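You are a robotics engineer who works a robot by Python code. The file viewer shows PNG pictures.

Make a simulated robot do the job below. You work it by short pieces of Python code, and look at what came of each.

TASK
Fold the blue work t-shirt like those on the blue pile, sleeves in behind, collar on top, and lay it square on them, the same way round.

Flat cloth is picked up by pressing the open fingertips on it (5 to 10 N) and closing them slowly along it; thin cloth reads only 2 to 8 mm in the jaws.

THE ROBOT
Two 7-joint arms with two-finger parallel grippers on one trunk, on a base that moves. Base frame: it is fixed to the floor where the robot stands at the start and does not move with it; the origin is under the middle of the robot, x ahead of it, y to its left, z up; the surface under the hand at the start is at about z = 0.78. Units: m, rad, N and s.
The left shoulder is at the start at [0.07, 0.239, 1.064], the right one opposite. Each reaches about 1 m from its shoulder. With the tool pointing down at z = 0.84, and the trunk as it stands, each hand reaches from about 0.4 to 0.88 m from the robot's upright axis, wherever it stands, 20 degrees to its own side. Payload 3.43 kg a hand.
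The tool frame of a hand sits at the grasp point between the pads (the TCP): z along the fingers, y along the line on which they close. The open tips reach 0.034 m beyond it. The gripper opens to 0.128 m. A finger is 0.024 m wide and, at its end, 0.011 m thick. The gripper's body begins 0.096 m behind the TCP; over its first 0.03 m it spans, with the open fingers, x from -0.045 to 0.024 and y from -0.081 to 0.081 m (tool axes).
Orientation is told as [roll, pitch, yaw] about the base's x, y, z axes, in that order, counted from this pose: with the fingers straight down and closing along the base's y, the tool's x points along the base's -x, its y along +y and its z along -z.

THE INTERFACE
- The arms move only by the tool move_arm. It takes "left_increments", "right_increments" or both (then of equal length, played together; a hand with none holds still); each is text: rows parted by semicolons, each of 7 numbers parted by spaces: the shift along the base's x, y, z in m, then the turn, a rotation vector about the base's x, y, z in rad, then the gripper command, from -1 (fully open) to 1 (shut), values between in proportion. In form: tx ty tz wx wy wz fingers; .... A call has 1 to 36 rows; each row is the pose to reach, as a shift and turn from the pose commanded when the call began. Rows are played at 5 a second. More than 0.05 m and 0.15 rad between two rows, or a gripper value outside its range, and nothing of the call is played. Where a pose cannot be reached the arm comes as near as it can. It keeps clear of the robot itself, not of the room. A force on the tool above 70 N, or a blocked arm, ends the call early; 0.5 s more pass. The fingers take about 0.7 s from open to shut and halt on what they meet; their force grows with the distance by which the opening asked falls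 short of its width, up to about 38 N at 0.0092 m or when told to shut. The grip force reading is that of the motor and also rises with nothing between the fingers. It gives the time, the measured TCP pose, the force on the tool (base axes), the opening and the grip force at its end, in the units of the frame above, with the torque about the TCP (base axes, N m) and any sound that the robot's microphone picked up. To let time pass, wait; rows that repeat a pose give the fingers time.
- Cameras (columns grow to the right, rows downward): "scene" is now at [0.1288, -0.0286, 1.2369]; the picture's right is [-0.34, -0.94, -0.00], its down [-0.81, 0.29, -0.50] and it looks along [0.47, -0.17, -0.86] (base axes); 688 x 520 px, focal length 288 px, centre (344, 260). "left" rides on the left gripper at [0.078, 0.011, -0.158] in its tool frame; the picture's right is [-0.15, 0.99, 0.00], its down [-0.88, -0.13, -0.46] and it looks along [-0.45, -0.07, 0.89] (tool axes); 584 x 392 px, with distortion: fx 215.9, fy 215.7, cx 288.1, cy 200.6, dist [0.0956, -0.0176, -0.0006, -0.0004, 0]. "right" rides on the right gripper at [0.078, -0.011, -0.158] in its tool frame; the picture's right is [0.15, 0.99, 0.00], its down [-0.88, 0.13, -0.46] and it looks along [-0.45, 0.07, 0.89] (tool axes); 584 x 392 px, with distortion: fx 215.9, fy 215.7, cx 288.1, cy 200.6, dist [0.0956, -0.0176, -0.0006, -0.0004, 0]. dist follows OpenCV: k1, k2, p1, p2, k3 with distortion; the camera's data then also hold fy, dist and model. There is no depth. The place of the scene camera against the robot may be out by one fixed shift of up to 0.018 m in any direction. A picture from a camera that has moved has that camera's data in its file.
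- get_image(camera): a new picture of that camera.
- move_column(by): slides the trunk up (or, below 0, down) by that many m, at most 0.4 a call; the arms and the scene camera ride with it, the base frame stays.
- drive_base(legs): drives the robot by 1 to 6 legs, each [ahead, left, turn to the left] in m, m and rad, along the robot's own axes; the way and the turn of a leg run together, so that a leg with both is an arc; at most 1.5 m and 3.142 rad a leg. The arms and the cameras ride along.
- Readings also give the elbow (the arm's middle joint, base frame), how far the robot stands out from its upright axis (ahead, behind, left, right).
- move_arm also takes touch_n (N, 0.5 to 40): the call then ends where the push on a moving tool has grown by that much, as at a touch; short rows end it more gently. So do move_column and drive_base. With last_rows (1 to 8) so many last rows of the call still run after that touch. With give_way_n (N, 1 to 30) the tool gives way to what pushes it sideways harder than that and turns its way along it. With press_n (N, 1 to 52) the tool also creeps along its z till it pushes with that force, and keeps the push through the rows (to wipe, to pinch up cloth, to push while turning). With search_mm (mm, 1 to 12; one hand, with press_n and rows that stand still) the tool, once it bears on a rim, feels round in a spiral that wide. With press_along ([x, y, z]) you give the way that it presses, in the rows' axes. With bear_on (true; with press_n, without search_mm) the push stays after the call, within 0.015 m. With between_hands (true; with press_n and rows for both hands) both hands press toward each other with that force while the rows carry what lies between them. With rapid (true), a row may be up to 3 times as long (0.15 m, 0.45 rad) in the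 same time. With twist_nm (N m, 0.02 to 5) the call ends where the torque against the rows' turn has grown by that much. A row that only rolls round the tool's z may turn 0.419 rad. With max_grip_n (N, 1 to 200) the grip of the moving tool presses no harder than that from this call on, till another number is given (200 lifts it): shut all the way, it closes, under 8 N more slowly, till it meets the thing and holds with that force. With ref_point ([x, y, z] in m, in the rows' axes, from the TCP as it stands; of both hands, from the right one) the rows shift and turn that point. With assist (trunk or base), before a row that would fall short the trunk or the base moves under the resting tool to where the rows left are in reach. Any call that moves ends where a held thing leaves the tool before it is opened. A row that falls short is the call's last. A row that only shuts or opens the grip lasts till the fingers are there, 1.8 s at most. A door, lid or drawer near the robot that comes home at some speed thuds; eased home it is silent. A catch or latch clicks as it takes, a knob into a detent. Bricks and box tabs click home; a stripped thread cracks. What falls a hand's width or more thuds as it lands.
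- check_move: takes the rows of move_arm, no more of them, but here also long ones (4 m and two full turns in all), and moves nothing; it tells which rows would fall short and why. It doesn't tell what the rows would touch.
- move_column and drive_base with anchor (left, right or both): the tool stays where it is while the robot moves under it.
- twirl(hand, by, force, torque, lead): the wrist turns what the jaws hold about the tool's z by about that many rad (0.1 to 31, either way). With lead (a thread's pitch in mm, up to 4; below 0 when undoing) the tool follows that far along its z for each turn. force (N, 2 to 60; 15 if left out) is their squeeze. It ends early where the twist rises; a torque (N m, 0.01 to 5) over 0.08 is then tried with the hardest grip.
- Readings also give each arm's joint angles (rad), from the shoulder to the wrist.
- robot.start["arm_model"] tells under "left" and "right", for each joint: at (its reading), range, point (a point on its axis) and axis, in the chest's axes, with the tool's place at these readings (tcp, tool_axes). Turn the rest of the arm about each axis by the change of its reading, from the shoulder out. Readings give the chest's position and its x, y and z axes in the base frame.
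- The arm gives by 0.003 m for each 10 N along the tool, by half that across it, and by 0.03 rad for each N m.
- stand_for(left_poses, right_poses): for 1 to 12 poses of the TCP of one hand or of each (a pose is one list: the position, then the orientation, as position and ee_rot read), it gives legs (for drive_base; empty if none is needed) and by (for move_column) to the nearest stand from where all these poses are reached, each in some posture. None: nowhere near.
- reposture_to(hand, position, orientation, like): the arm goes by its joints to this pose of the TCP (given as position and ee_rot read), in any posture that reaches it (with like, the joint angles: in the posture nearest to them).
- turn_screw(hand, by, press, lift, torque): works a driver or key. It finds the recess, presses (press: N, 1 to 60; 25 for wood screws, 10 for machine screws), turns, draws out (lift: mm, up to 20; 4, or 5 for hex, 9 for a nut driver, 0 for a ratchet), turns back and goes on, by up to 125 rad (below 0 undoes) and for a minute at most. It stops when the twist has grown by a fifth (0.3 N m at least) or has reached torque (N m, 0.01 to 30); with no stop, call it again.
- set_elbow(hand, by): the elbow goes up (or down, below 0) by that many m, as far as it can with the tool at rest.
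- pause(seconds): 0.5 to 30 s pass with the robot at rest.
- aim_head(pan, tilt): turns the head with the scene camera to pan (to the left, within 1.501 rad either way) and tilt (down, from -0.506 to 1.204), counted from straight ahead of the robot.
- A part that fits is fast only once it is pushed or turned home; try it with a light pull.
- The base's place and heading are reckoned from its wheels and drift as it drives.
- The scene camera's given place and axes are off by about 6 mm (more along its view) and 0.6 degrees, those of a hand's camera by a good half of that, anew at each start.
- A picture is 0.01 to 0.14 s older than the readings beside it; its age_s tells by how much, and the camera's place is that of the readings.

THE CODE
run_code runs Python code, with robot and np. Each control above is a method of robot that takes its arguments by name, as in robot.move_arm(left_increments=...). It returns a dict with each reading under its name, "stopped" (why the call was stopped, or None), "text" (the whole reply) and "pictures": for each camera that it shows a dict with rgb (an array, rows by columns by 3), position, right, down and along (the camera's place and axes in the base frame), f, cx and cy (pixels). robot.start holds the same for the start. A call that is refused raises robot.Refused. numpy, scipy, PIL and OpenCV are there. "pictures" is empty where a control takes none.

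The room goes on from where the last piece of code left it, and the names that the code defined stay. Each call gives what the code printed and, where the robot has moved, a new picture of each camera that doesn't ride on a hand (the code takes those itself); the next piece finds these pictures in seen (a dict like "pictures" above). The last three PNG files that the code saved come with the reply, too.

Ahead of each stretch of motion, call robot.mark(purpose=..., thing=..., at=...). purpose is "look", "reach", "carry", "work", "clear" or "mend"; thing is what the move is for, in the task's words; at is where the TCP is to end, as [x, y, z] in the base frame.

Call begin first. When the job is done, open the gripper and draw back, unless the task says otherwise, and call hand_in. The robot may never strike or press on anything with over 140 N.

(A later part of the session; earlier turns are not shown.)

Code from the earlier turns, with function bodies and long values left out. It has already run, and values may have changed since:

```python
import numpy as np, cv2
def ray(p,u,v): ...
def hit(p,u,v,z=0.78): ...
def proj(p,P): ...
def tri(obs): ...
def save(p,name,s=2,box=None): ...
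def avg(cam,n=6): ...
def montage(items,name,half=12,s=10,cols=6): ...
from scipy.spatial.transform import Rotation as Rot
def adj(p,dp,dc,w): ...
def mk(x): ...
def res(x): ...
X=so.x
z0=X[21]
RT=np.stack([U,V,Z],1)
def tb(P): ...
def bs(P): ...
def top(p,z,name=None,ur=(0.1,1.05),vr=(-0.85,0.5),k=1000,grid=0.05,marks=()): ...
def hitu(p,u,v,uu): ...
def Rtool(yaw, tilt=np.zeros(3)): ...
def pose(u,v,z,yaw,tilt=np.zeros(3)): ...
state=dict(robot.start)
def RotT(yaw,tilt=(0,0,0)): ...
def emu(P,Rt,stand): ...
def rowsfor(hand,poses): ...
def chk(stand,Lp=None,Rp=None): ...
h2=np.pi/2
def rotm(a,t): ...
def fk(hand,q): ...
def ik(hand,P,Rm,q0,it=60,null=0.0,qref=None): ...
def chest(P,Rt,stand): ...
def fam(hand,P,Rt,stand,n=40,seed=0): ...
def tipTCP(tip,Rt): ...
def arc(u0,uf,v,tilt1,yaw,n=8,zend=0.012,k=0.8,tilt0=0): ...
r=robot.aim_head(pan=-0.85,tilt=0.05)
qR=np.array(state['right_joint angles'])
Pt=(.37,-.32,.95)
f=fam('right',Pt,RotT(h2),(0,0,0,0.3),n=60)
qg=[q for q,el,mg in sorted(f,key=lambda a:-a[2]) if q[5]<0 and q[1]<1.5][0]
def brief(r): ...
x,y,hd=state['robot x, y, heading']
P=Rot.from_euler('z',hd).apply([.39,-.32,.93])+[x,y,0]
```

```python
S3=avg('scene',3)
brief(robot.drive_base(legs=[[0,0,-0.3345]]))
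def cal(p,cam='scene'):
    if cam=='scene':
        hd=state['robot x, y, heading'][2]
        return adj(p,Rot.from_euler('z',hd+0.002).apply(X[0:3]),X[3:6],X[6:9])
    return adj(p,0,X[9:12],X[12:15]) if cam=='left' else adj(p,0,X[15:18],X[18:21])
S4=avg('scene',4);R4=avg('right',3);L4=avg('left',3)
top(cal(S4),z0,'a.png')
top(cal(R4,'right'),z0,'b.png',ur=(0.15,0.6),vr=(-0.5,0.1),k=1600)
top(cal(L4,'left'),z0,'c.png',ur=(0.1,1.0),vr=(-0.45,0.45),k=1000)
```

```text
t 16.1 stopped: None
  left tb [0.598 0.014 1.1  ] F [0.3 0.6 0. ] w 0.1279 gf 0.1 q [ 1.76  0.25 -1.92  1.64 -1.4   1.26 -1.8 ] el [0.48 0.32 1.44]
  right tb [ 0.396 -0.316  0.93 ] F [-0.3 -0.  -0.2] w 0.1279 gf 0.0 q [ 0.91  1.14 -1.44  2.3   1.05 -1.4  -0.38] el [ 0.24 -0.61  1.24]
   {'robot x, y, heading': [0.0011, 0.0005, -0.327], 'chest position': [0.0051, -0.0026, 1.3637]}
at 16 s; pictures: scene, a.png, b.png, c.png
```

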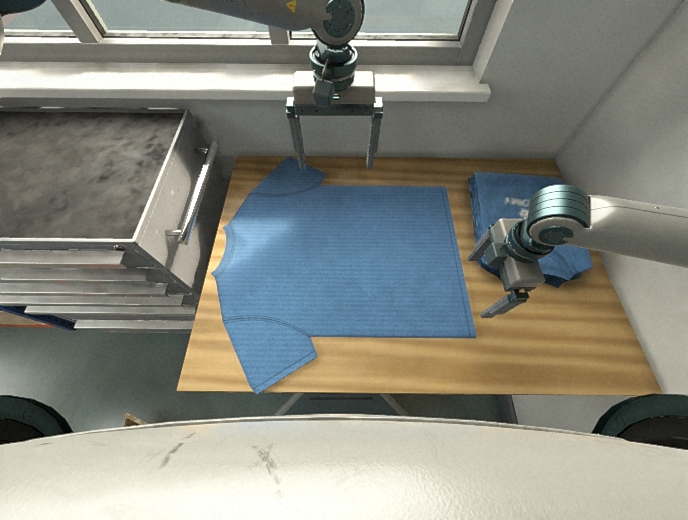

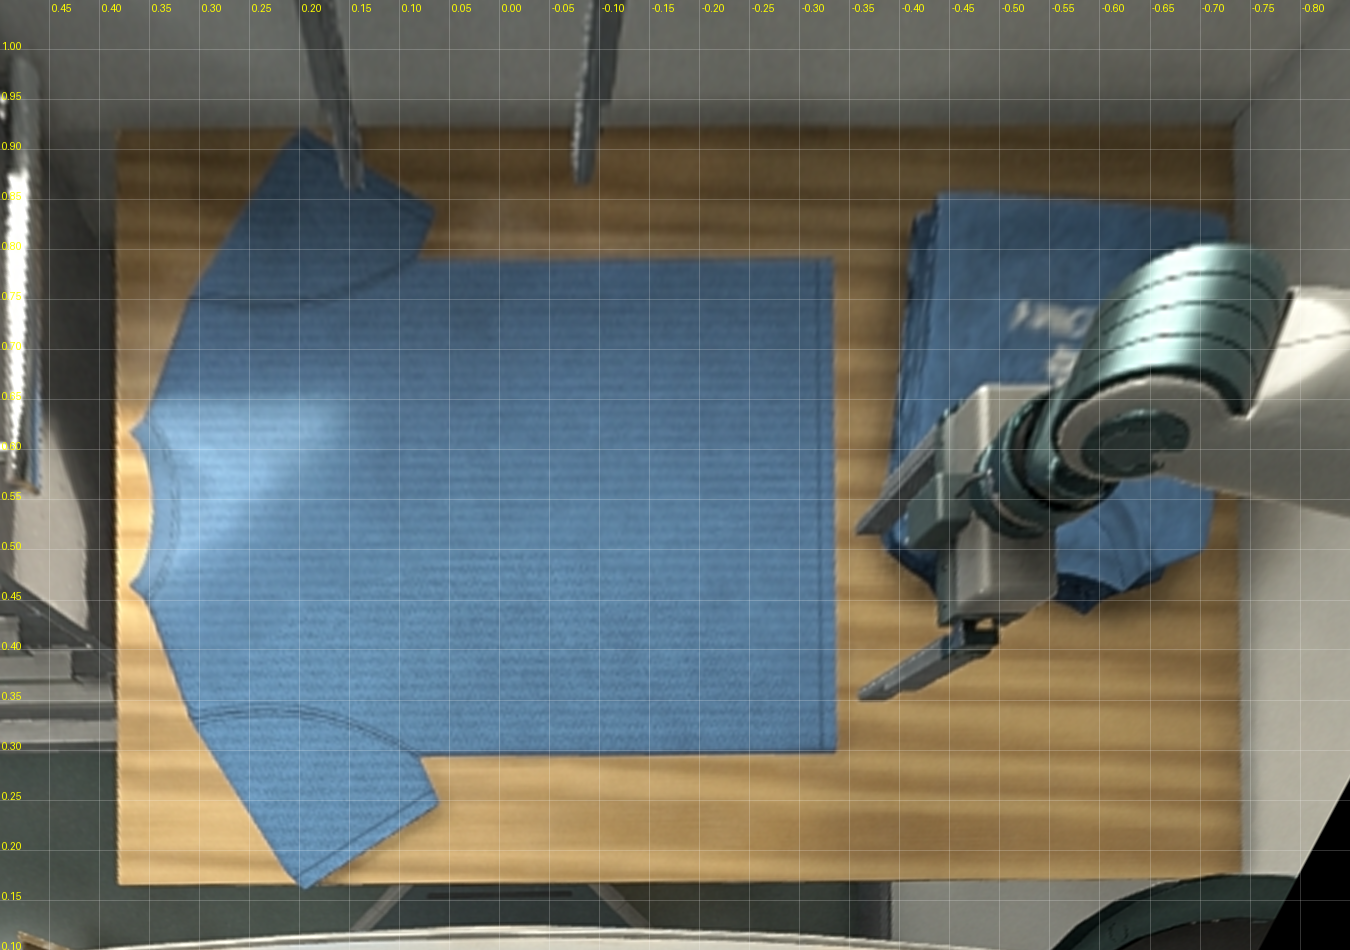

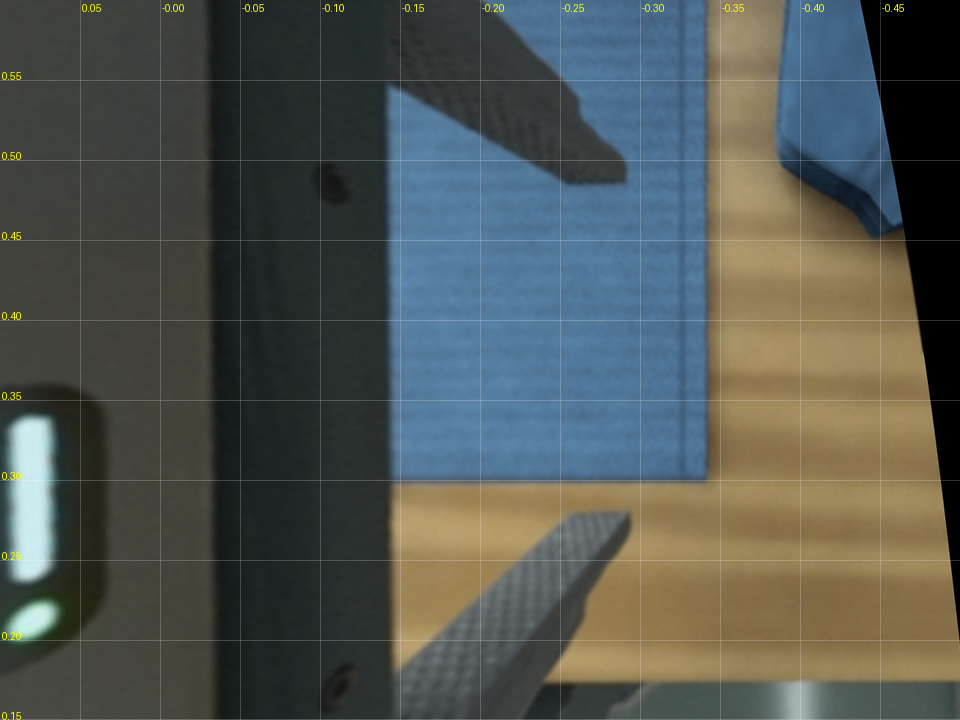

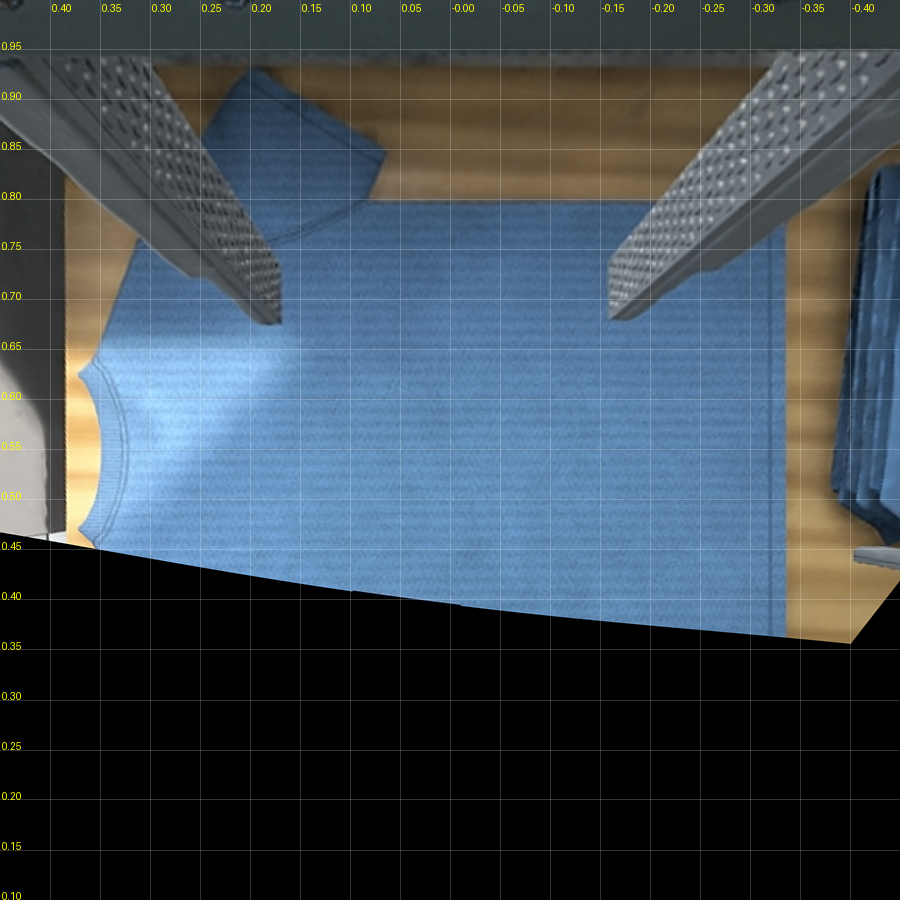

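```python
from scipy.spatial.transform import Slerp
from scipy.interpolate import PchipInterpolator
RB=Rot.from_matrix(RT)
def gcmd(w): return float(np.clip(1-2*w/0.128,-1,1))
def cur(h):
    return tb(state[h+'_position']), RB.inv()*Rot.from_euler('xyz',state[h+'_ee_rot'])
grip={'left':-1.,'right':-1.}
def rows_from(h,poses):
    p0,r0=cur(h);out=[]
    for p,r,g in poses:
        out.append(' '.join(f'{x:.4f}' for x in [*bs(np.array(p)-p0),*bs((r*r0.inv()).as_rotvec()),g]))
    return '; '.join(out)
def spline(h,way,n,ease=True,ts=None):
    p0,r0=cur(h);W=[(p0,r0,grip[h])]+list(way)
    P=np.array([w[0] for w in W],float)
    if ts is None:
        d=[max(np.linalg.norm(P[i+1]-P[i])/0.05,(W[i+1][1]*W[i][1].inv()).magnitude()/0.15,0.05) for i in range(len(W)-1)]
        t=np.r_[0,np.cumsum(d)];t/=t[-1]
    else: t=np.r_[0,ts]
    s=np.linspace(0,1,n+1)[1:]
    if ease: s=0.5*s+0.5*(0.5-0.5*np.cos(np.pi*s))
    s=np.clip(s,0,1)
    f=PchipInterpolator(t,P);sl=Slerp(t,Rot.concatenate([w[1] for w in W]));g=np.interp(s,t,[w[2] for w in W])
    return [(f(x),sl(x),gg) for x,gg in zip(s,g)]
def go(Lp=None,Rp=None,check=False,**kw):
    a={}
    if Lp: a['left_increments']=rows_from('left',Lp)
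    if Rp: a['right_increments']=rows_from('right',Rp)
    if check:
        r=robot.check_move(**a);print('check:',r['text']);return r
    r=robot.move_arm(**a,**kw)
    if Lp: grip['left']=Lp[-1][2]
    if Rp: grip['right']=Rp[-1][2]
    brief(r);return r
def ok(r): return not any('short' in k for k in r.keys())
Y=RotT(h2)
Lp=spline('left',[((.42,.12,.95),RotT(.8),-.4),((.28,.17,.865),RotT(1.4),gcmd(.05)),((.216,.181,.836),Y,gcmd(.05))],18)
Rp=spline('right',[((.335,-.322,.836),Y,gcmd(.045))],18)
r=go(Lp,Rp,check=True)
if ok(r):
    go(Lp,Rp)
    L5=avg('left',3);R5=avg('right',3)
    def tips(h):
        p,r=cur(h);w=state[h+'_gripper_width'];return [tuple((p+r.apply([sx*.012,sy*(w/2+o),-.034]))[:2]) for sx in(-1,1) for sy in(-1,1) for o in (0,.011)]
    top(cal(L5,'left'),z0,'a.png',ur=(0.1,0.4),vr=(0.0,0.35),k=2500,marks=tips('left'))
    top(cal(R5,'right'),z0,'b.png',ur=(0.2,0.5),vr=(-0.45,-0.1),k=2500,marks=tips('right'))
    save(L5,'c.png')
```

```text
check: every row is in reach
t 20.7 stopped: None
  left tb [0.215 0.181 0.837] F [0.9 0.1 0.4] w 0.0503 gf 0.0 q [ 0.97  0.65 -2.2   2.46 -2.64  1.44  0.48] el [0.35 0.48 1.15]
  right tb [ 0.334 -0.323  0.836] F [ 0.2 -0.2  0.2] w 0.0449 gf 0.0 q [ 0.69  1.13 -1.53  2.25  0.78 -1.25 -0.31] el [ 0.21 -0.61  1.2 ]
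   {"left joints allow a turn about the tool's z of": [3.84, -3.491], "right joints allow a turn about the tool's z of": [4.363, -3.142], 'robot x, y, heading': [0.0011, 0.0005, -0.327], 'chest position': [0.003, -0.0019, 1.3637]}
at 21 s; pictures: scene, a.png, b.png, c.png
```

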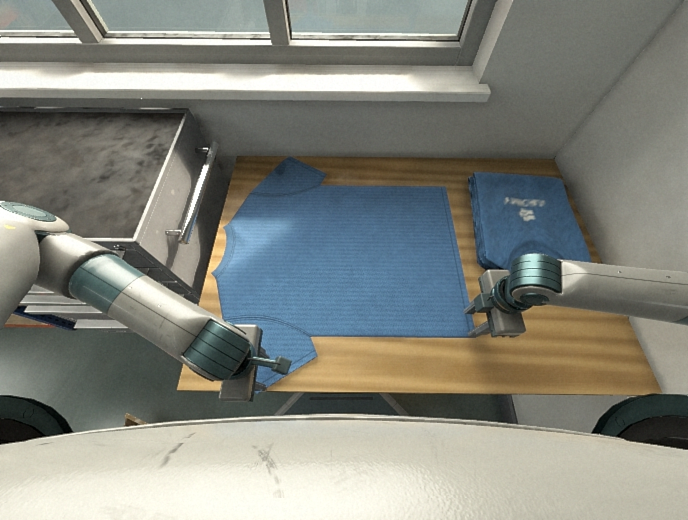

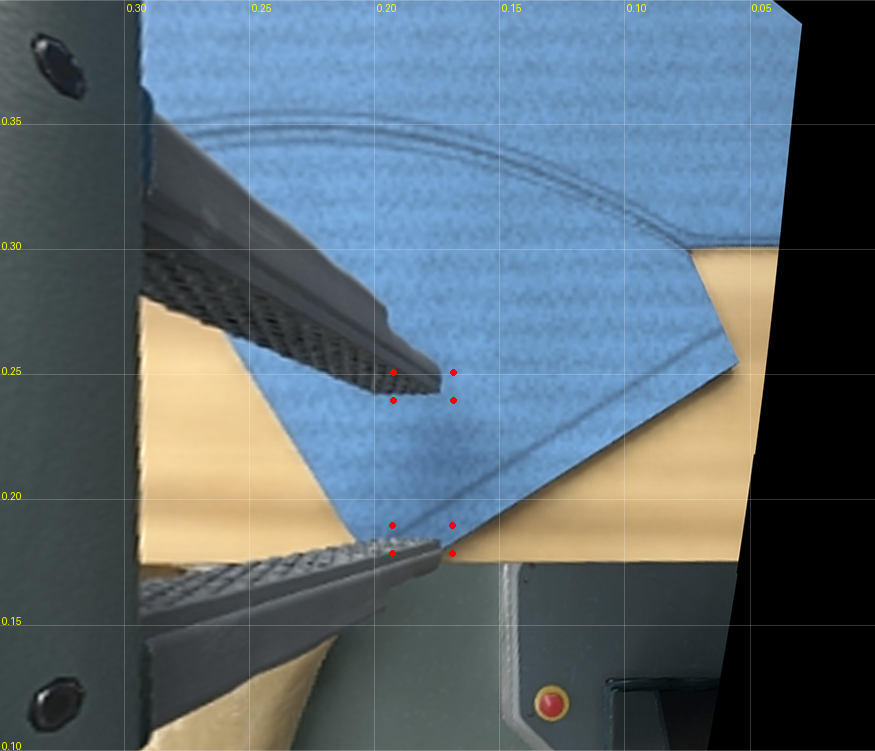

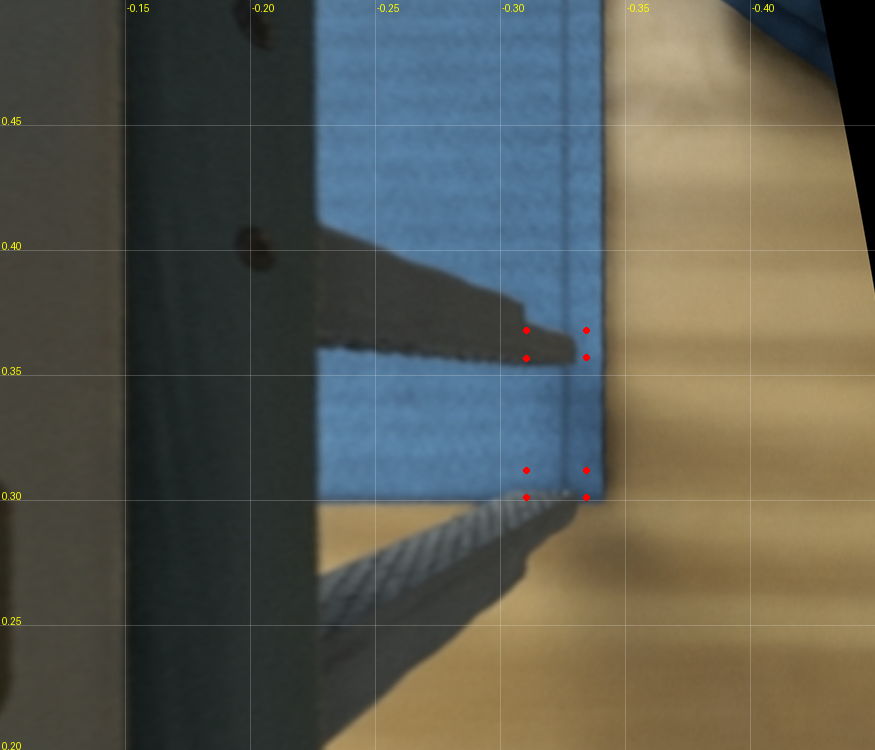

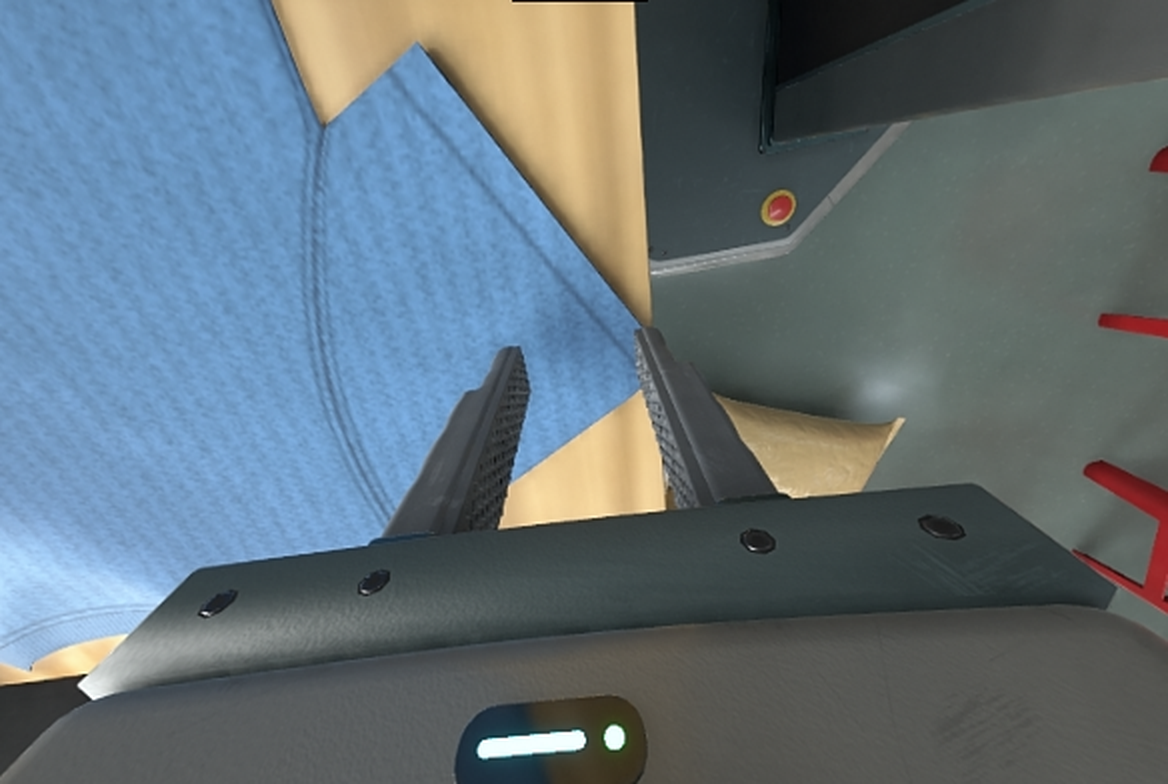

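```python
def hold(p,r,g,n): return [(np.array(p,float),r,g)]*n
Lp=[(np.array([.217,.186,.829]),Y,gcmd(.05))]+hold([.218,.188,.824],Y,gcmd(.05),7)
Rp=[(np.array([.336,-.323,.829]),Y,gcmd(.045))]+hold([.336,-.324,.824],Y,gcmd(.045),7)
r=go(Lp,Rp,press_n=7);print(r['text'])
```

```text
t 22.5 stopped: None
  left tb [0.217 0.189 0.817] F [1.4 0.2 6. ] w 0.0503 gf 0.4 q [ 0.95  0.68 -2.21  2.4  -2.68  1.38  0.44] el [0.34 0.49 1.14]
  right tb [ 0.336 -0.323  0.816] F [-0.   0.3  6.9] w 0.0449 gf 0.1 q [ 0.67  1.11 -1.54  2.2   0.75 -1.22 -0.32] el [ 0.21 -0.61  1.19]
   {"left joints allow a turn about the tool's z of": [3.665, -3.491], "right joints allow a turn about the tool's z of": [5.061, -3.142], 'robot x, y, heading': [0.0011, 0.0005, -0.327], 'chest position': [0.0026, -0.0014, 1.3637]}
time_s: 22.5
left_position: [0.2675, 0.1064, 0.8166]
left_ee_rot: [-0.002, 0.005, 1.232]
left_force: [1.4, -0.3, 6.0]
left_mean force: [1.29, -0.14, 4.86]
left_torque: [-0.03, 0.19, 0.02]
left_gripper_width: 0.0503
left_gripper_force: 0.4
left_joint angles: [0.953, 0.677, -2.208, 2.403, -2.684, 1.377, 0.436]
left_elbow: [0.482, 0.352, 1.145]
right_position: [0.2108, -0.416, 0.8164]
right_ee_rot: [-0.003, 0.002, 1.236]
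right_force: [0.1, 0.3, 6.9]
right_mean force: [0.03, 0.29, 4.58]
right_torque: [0.0, 0.12, 0.02]
right_gripper_width: 0.0449
right_gripper_force: 0.1
right_joint angles: [0.668, 1.112, -1.536, 2.197, 0.75, -1.216, -0.325]
right_elbow: [0.002, -0.643, 1.193]
left joints allow a turn about the tool's z of: [3.665, -3.491]
right joints allow a turn about the tool's z of: [5.061, -3.142]
trunk travel left (down, up): [-0.844, 0.096]
robot x, y, heading: [0.0011, 0.0005, -0.327]
stands out: [0.43, 0.3, 0.57, 0.68]
chest position: [0.0026, -0.0014, 1.3637]
chest axes: [[0.9476, -0.3195, -0.0021], [0.3195, 0.9476, 0.0004], [0.0018, -0.001, 1.0]]
head pan, tilt: [-0.002, 1.082]
at 23 s; pictures: scene
```

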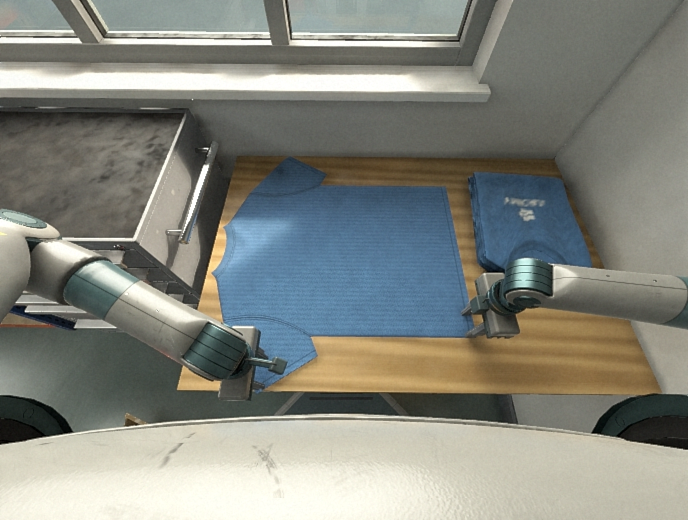

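```python
def pinch(h,w,d,n=8,extra=2,frac=1.0):
    p,r=cur(h);d=np.array(d,float);out=[]
    for s in np.linspace(0,1,n+1)[1:]:
        out.append((p+d*frac*(w-0.004)/2*s,r,gcmd(w*(1-s))))
    return out+[(out[-1][0],r,1.0)]*extra
r=go(pinch('left',.05,[1,0,0]),pinch('right',.045,[1,0,0]),press_n=7)
L6=avg('left',2);R6=avg('right',2);save(L6,'a.png');save(R6,'b.png')
```

```text
t 24.7 stopped: None
  left tb [0.239 0.189 0.817] F [-2.5  0.7  8.4] w 0.0035 gf 38.1 q [ 0.99  0.69 -2.18  2.37 -2.62  1.33  0.39] el [0.35 0.49 1.16]
  right tb [ 0.356 -0.323  0.817] F [-1.9 -0.   5.2] w 0.0035 gf 34.2 q [ 0.7   1.09 -1.52  2.15  0.8  -1.22 -0.36] el [ 0.22 -0.6   1.19]
   {"left joints allow a turn about the tool's z of": [3.665, -3.665], "right joints allow a turn about the tool's z of": [4.887, -3.142], 'robot x, y, heading': [0.0011, 0.0005, -0.327], 'chest position': [0.0019, -0.0011, 1.3638]}
at 25 s; pictures: scene, a.png, b.png
```

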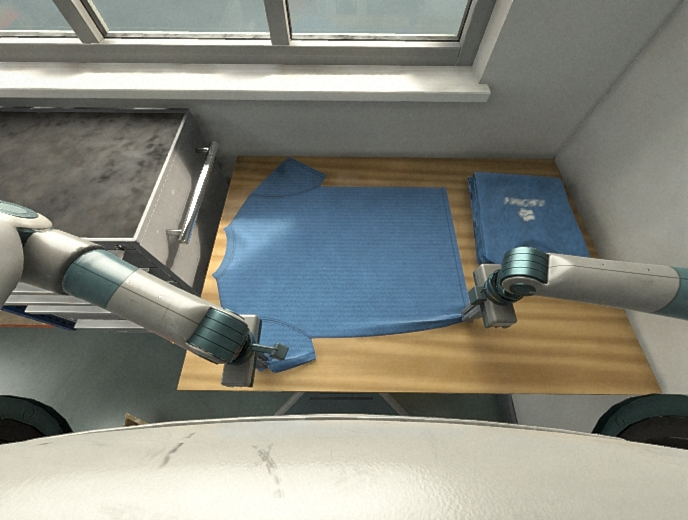

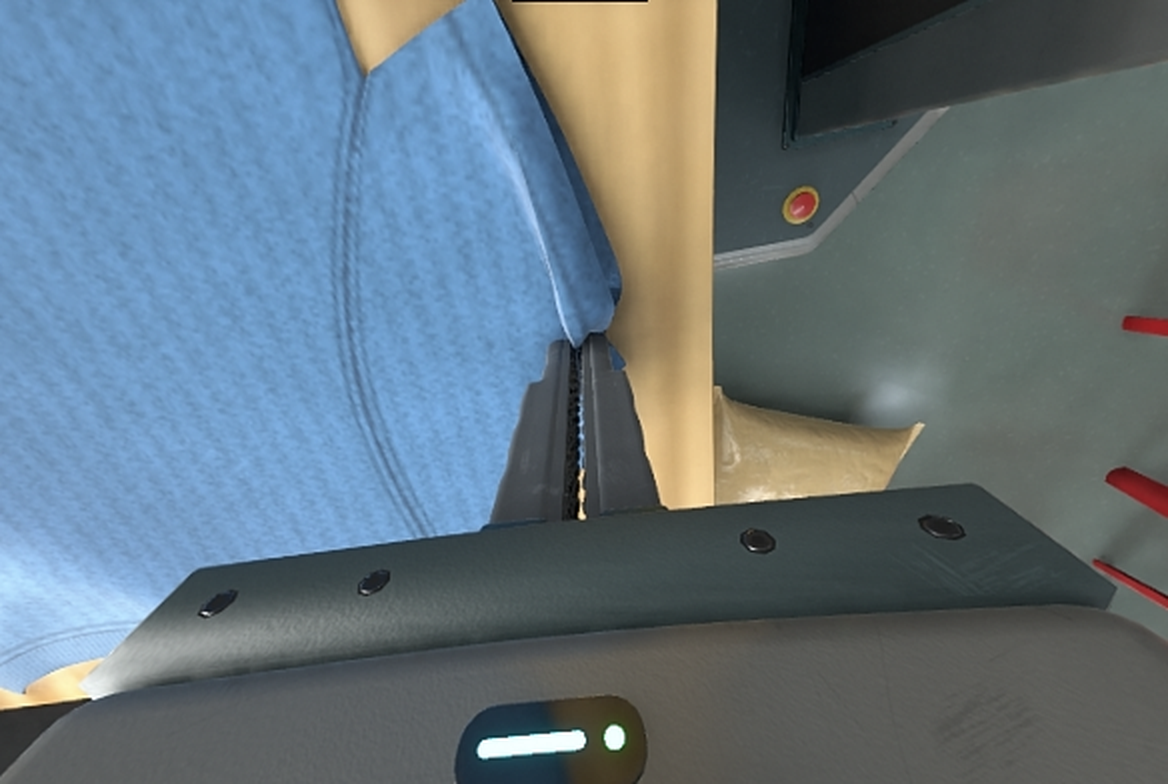

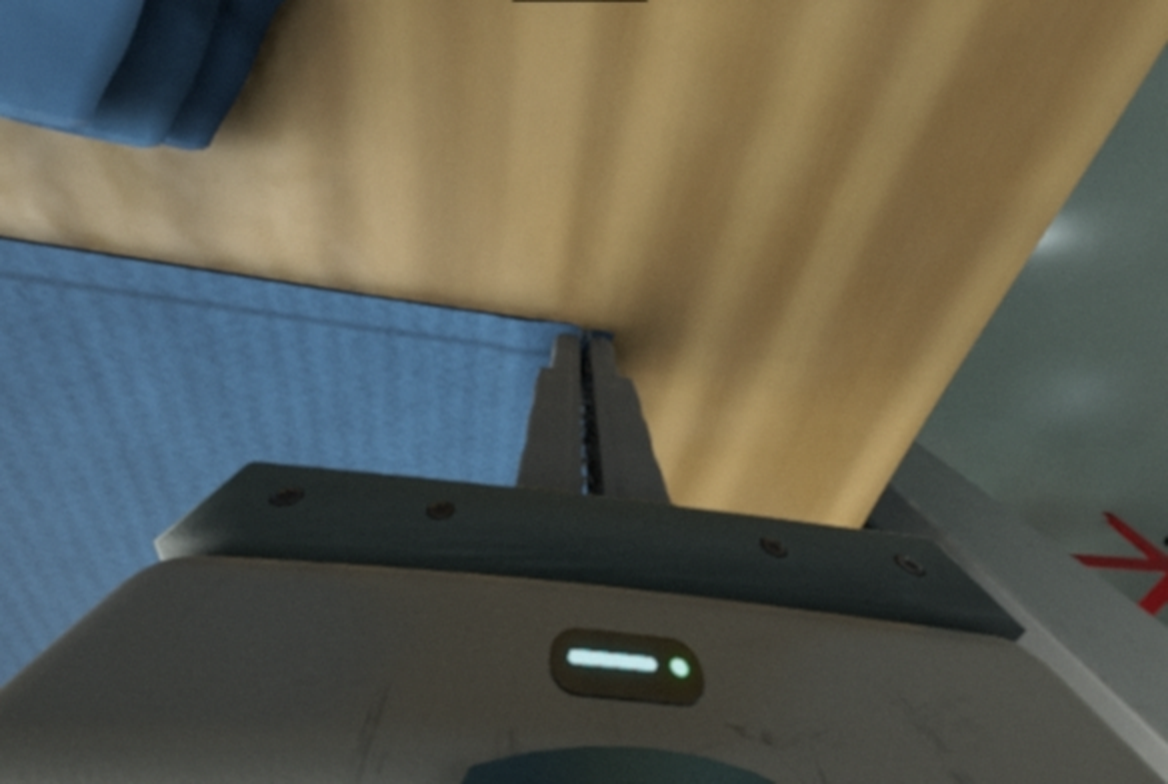

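```python
S6=avg('scene',4)
top(cal(S6),z0,'a.png',ur=(0.1,1.0),vr=(-0.5,0.45),k=1300)
def bluemask(im):
    f=im.astype(float);return (f[...,2]-f[...,0])/(f.sum(-1)+20)
def edges_u(p,vs,z=None,ur=(0.12,1.0)):
    im=top(p,z0 if z is None else z,ur=ur,vr=(-0.85,0.5));m=bluemask(im)>0.02;out={}
    for v in vs:
        c=m[:,int(round((0.5-v)*1000))];i=np.where(c)[0]
        out[v]=(round(ur[1]-i[-1]/1000,3),round(ur[1]-i[0]/1000,3)) if len(i) else None
    return out
for p in(S4,S6): print(edges_u(cal(p),[0.33,0.0,-0.1,-0.2,-0.3],ur=(0.2,0.85)))
```

```text
{0.33: (np.float64(0.387), np.float64(0.699)), 0.0: (np.float64(0.296), np.float64(0.789)), -0.1: (np.float64(0.296), np.float64(0.79)), -0.2: (np.float64(0.297), np.float64(0.79)), -0.3: (np.float64(0.298), np.float64(0.791))}
{0.33: (np.float64(0.255), np.float64(0.69)), 0.0: (np.float64(0.293), np.float64(0.784)), -0.1: (np.float64(0.3), np.float64(0.785)), -0.2: (np.float64(0.314), np.float64(0.785)), -0.3: (np.float64(0.336), np.float64(0.786))}
at 25 s; pictures: a.png
```

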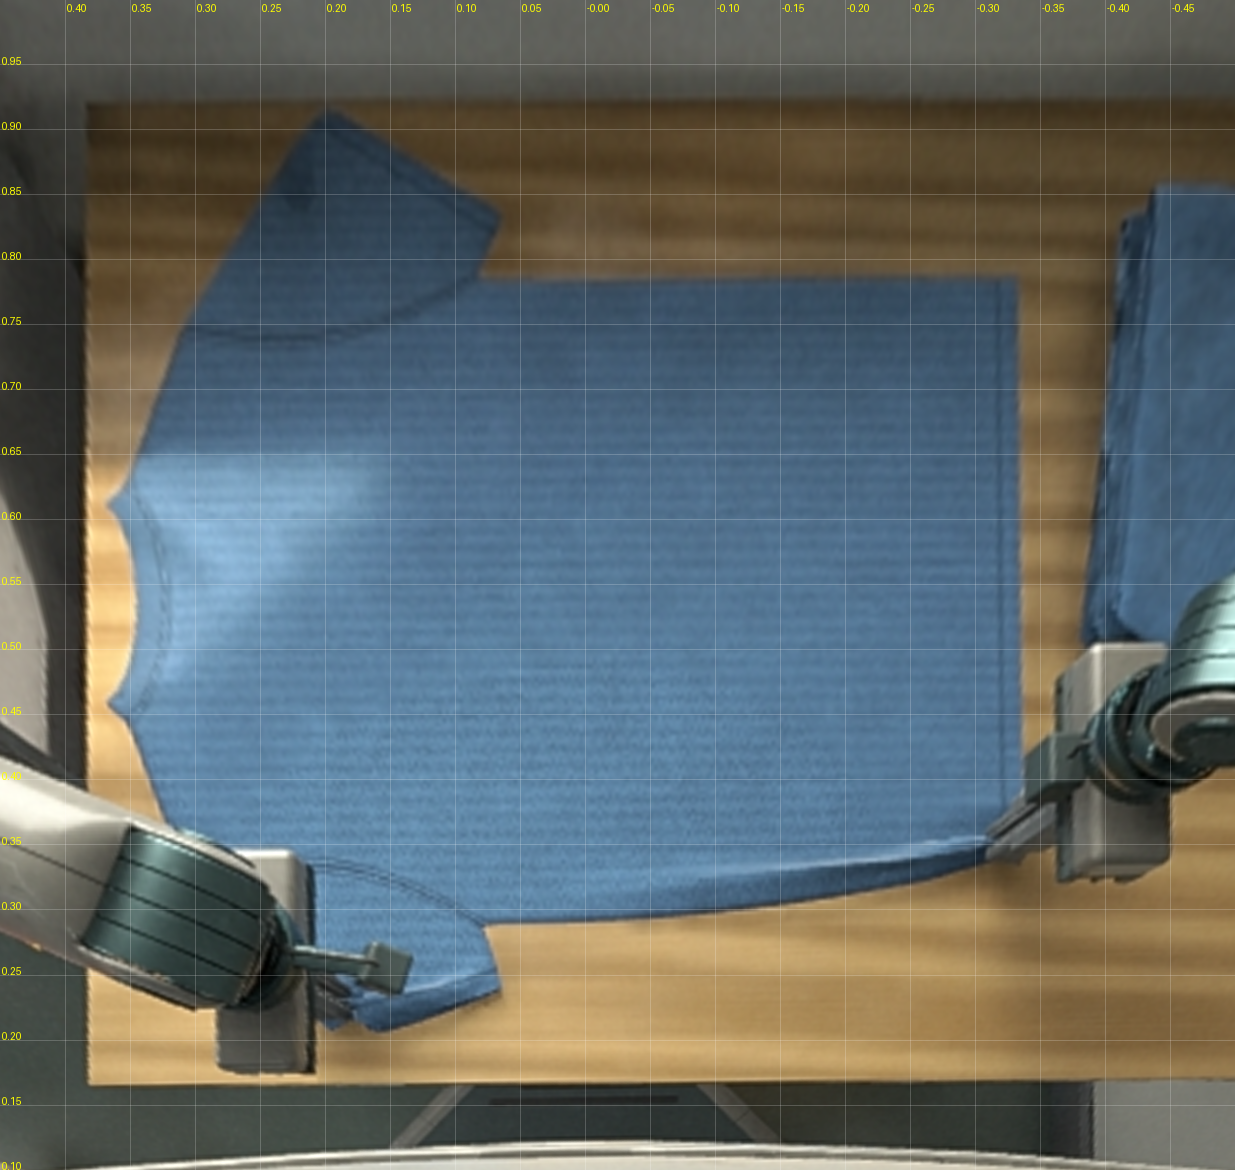

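```python
ZT=0.7825
def foldarc(h,tip1,height,R1,n=20,g=1.0,k=0.85,Rmid=None):
    p,r0=cur(h);tip0=p+r0.apply([0,0,-0.034]);tip1=np.array(tip1,float);out=[]
    sl=Slerp([0,1],Rot.concatenate([r0,R1]))
    for s in np.linspace(0,1,n+1)[1:]:
        s=0.6*s+0.4*(0.5-0.5*np.cos(np.pi*s));ph=np.pi*s
        rr=1-(1-k)*np.sin(2*ph)**2
        a=0.5-0.5*np.cos(ph)*rr
        tip=tip0+(tip1-tip0)*a+np.array([0,0,height*np.sin(ph)*rr])
        Rt=sl(min(1,s));out.append((tipTCP(tip,Rt),Rt,g))
    return out
Lp=foldarc('left',(.563,.189,ZT+.022),.155,RotT(h2,(0,.58,0)))
Rp=foldarc('right',(.450,-.323,ZT+.02),.055,RotT(h2,(0,.75,0)),k=1)
robot.mark(purpose="work",thing="blue work t-shirt: fold the near side and sleeve in",at=list(bs(Lp[-1][0])))
r=go(Lp,Rp,check=True)
if ok(r):
    go(Lp,Rp)
    S7=avg('scene',3);top(cal(S7),z0,'a.png',ur=(0.1,1.0),vr=(-0.5,0.45),k=1300)
    save(avg('left',2),'b.png');save(avg('right',2),'c.png')
```

```text
check: every row is in reach
t 29.2 stopped: None
  left tb [0.584 0.189 0.83 ] F [ 0.2  0.1 -0.7] w 0.0031 gf 38.0 q [ 1.21  0.29 -1.89  0.88 -1.25  1.5  -1.03] el [0.46 0.34 1.21]
  right tb [ 0.474 -0.324  0.825] F [-1.4  1.6  1.9] w 0.0035 gf 33.8 q [ 0.95  0.66 -1.48  1.21  1.61 -1.75 -1.  ] el [ 0.37 -0.47  1.16]
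   {"left joints allow a turn about the tool's z of": [1.92, -4.189], "right joints allow a turn about the tool's z of": [4.014, -1.92], 'robot x, y, heading': [0.0011, 0.0005, -0.327], 'chest position': [0.0059, -0.003, 1.3631]}
at 32 s; pictures: scene, a.png, b.png, c.png
```

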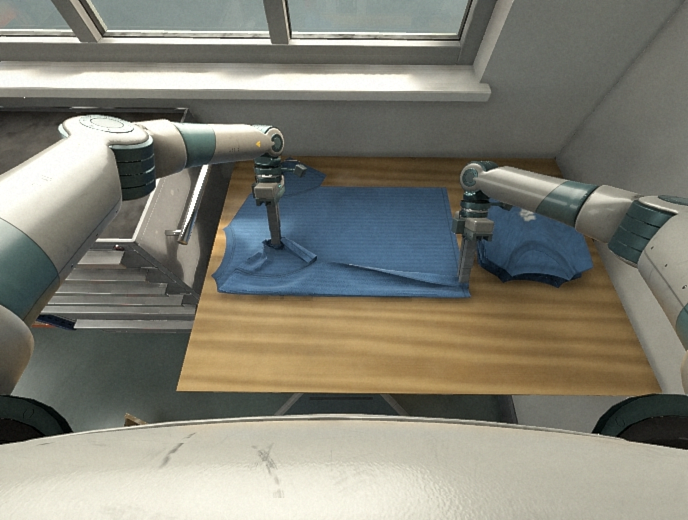

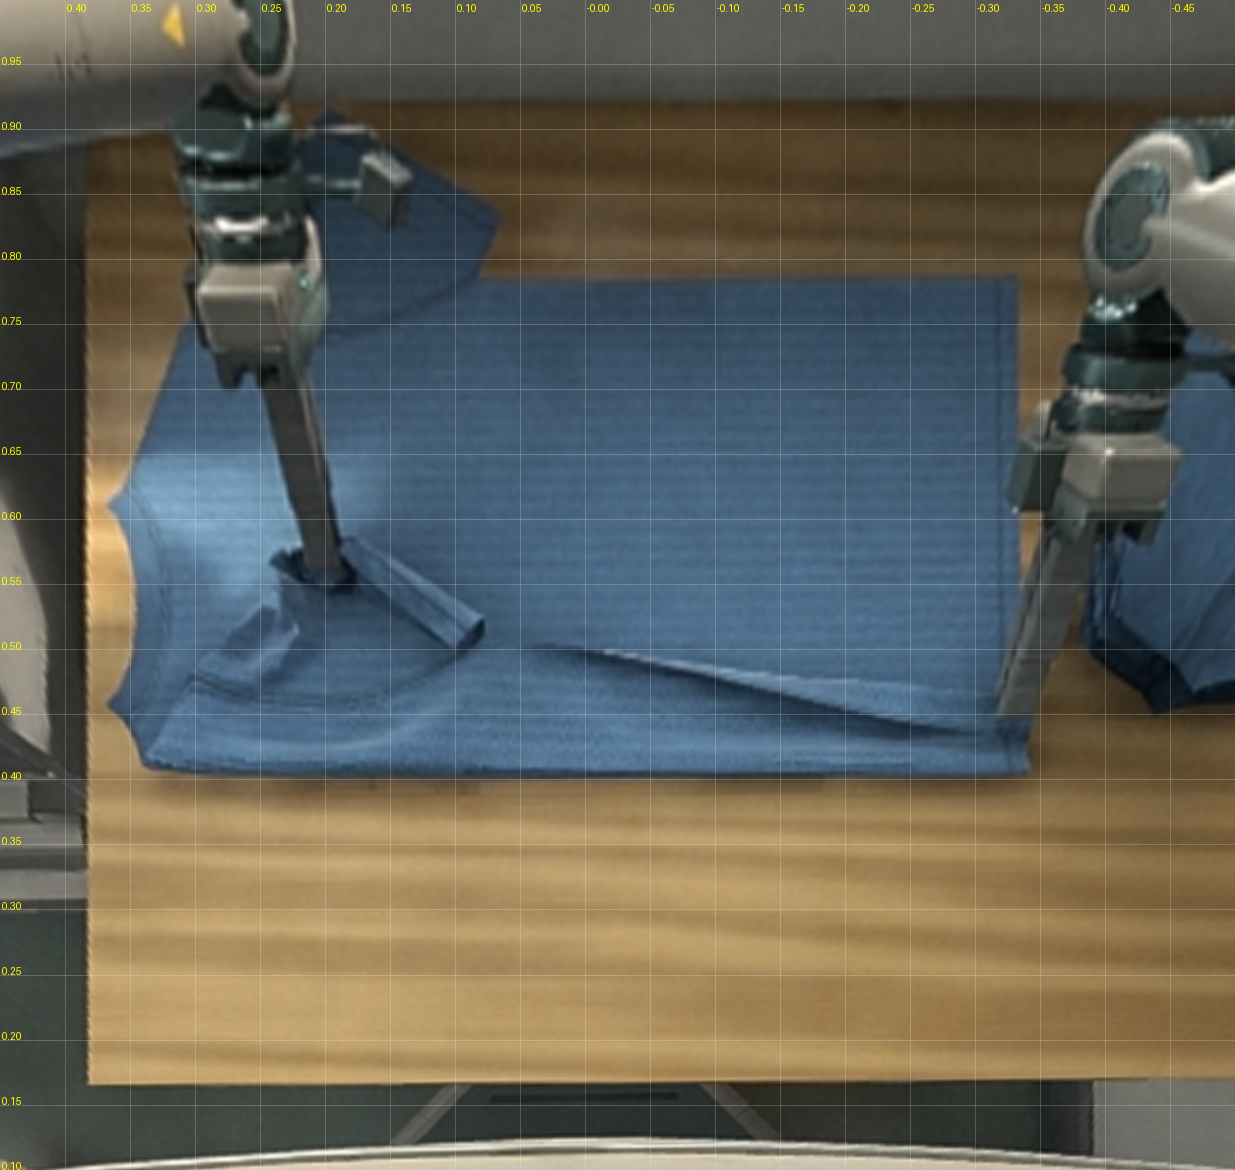

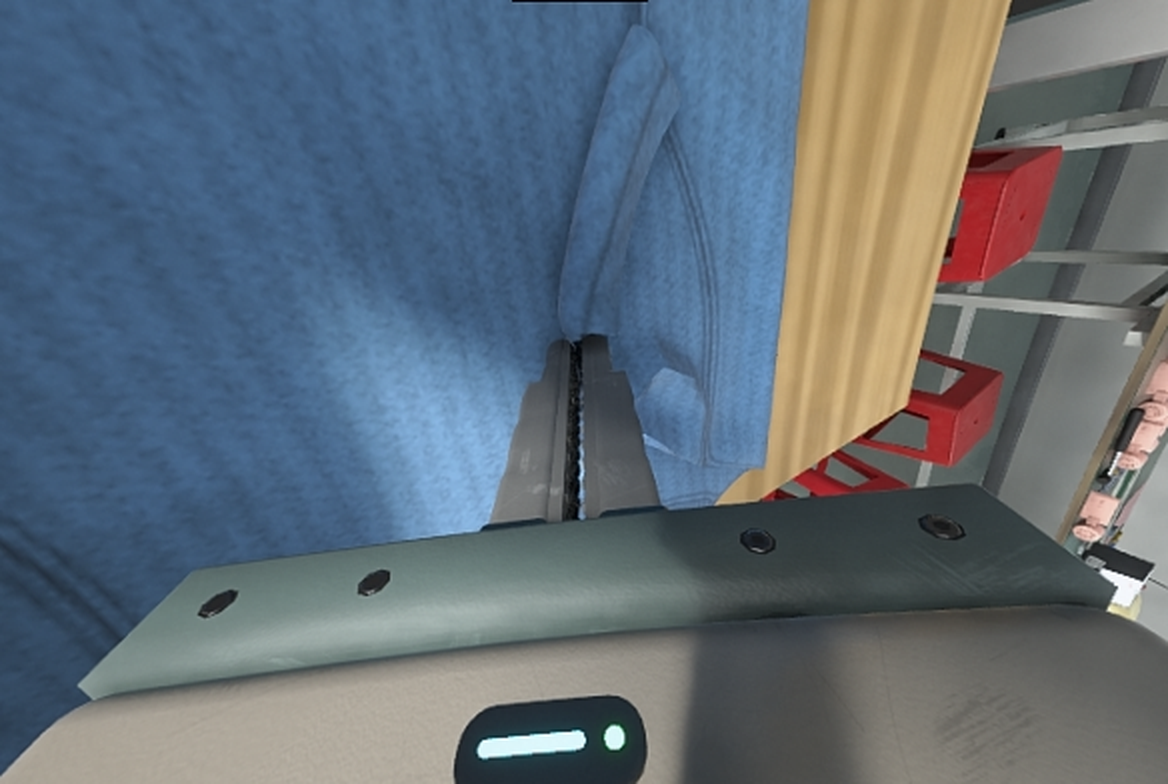

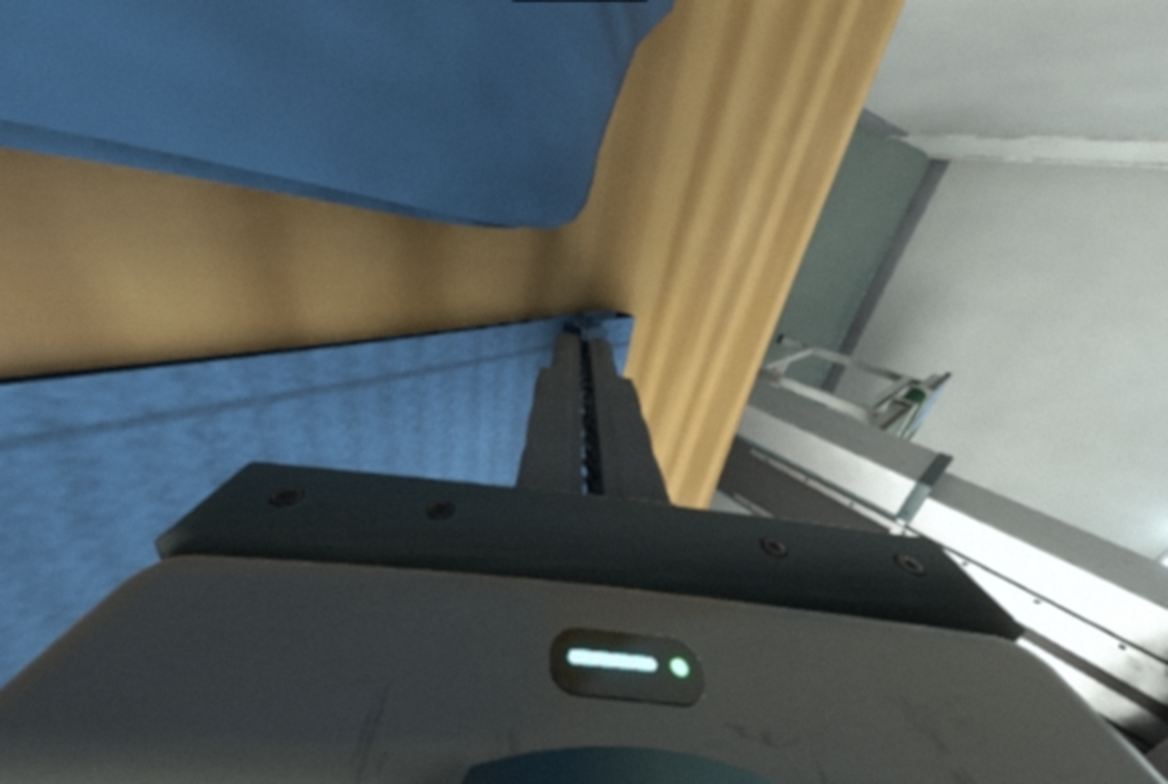

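```python
def tipway(lst):
    return [(tipTCP(t,R_),R_,g) for t,R_,g in lst]
Lp=spline('left',tipway([((.563,.189,ZT+.024),RotT(h2,(0,.5,0)),gcmd(.03)),((.60,.189,ZT+.02),RotT(h2,(0,.3,0)),gcmd(.035)),((.655,.189,ZT+.022),RotT(h2,(0,.1,0)),gcmd(.04)),((.70,.189,ZT+.07),RotT(h2-.2,(0,-.05,0)),gcmd(.05))]),14,ts=[.25,.5,.78,1],ease=False)
Rp=spline('right',tipway([((.450,-.323,ZT+.023),RotT(h2,(0,.65,0)),gcmd(.03)),((.485,-.323,ZT+.019),RotT(h2,(0,.4,0)),gcmd(.035)),((.54,-.323,ZT+.02),RotT(h2,(0,.15,0)),gcmd(.04)),((.60,-.32,ZT+.07),RotT(h2,(0,0,0)),gcmd(.045))]),14,ts=[.25,.5,.78,1],ease=False)
robot.mark(purpose="clear",thing="blue work t-shirt: near side",at=list(bs(Lp[-1][0])))
r=go(Lp,Rp,check=True)
if ok(r):
    go(Lp,Rp)
    S8=avg('scene',4);top(cal(S8),z0,'a.png',ur=(0.3,1.0),vr=(-0.5,0.45),k=1400)
    L8=avg('left',2);R8=avg('right',2);save(L8,'b.png');save(R8,'c.png')
```

```text
check: every row is in reach
t 36.1 stopped: None
  left tb [0.698 0.189 0.887] F [ 0.3  0.3 -0.5] w 0.0495 gf 0.0 q [ 1.39  0.42 -1.94  1.25 -1.64  1.07 -0.89] el [0.46 0.39 1.28]
  right tb [ 0.599 -0.32   0.887] F [-0.3  0.1 -0.7] w 0.0437 gf 0.0 q [ 1.04  0.84 -1.42  1.61  1.21 -1.35 -0.77] el [ 0.35 -0.53  1.21]
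   {"left joints allow a turn about the tool's z of": [2.094, -3.84], "right joints allow a turn about the tool's z of": [4.363, -2.269], 'robot x, y, heading': [0.0011, 0.0005, -0.327], 'chest position': [0.0058, -0.0029, 1.3636]}
at 36 s; pictures: scene, a.png, b.png, c.png
```

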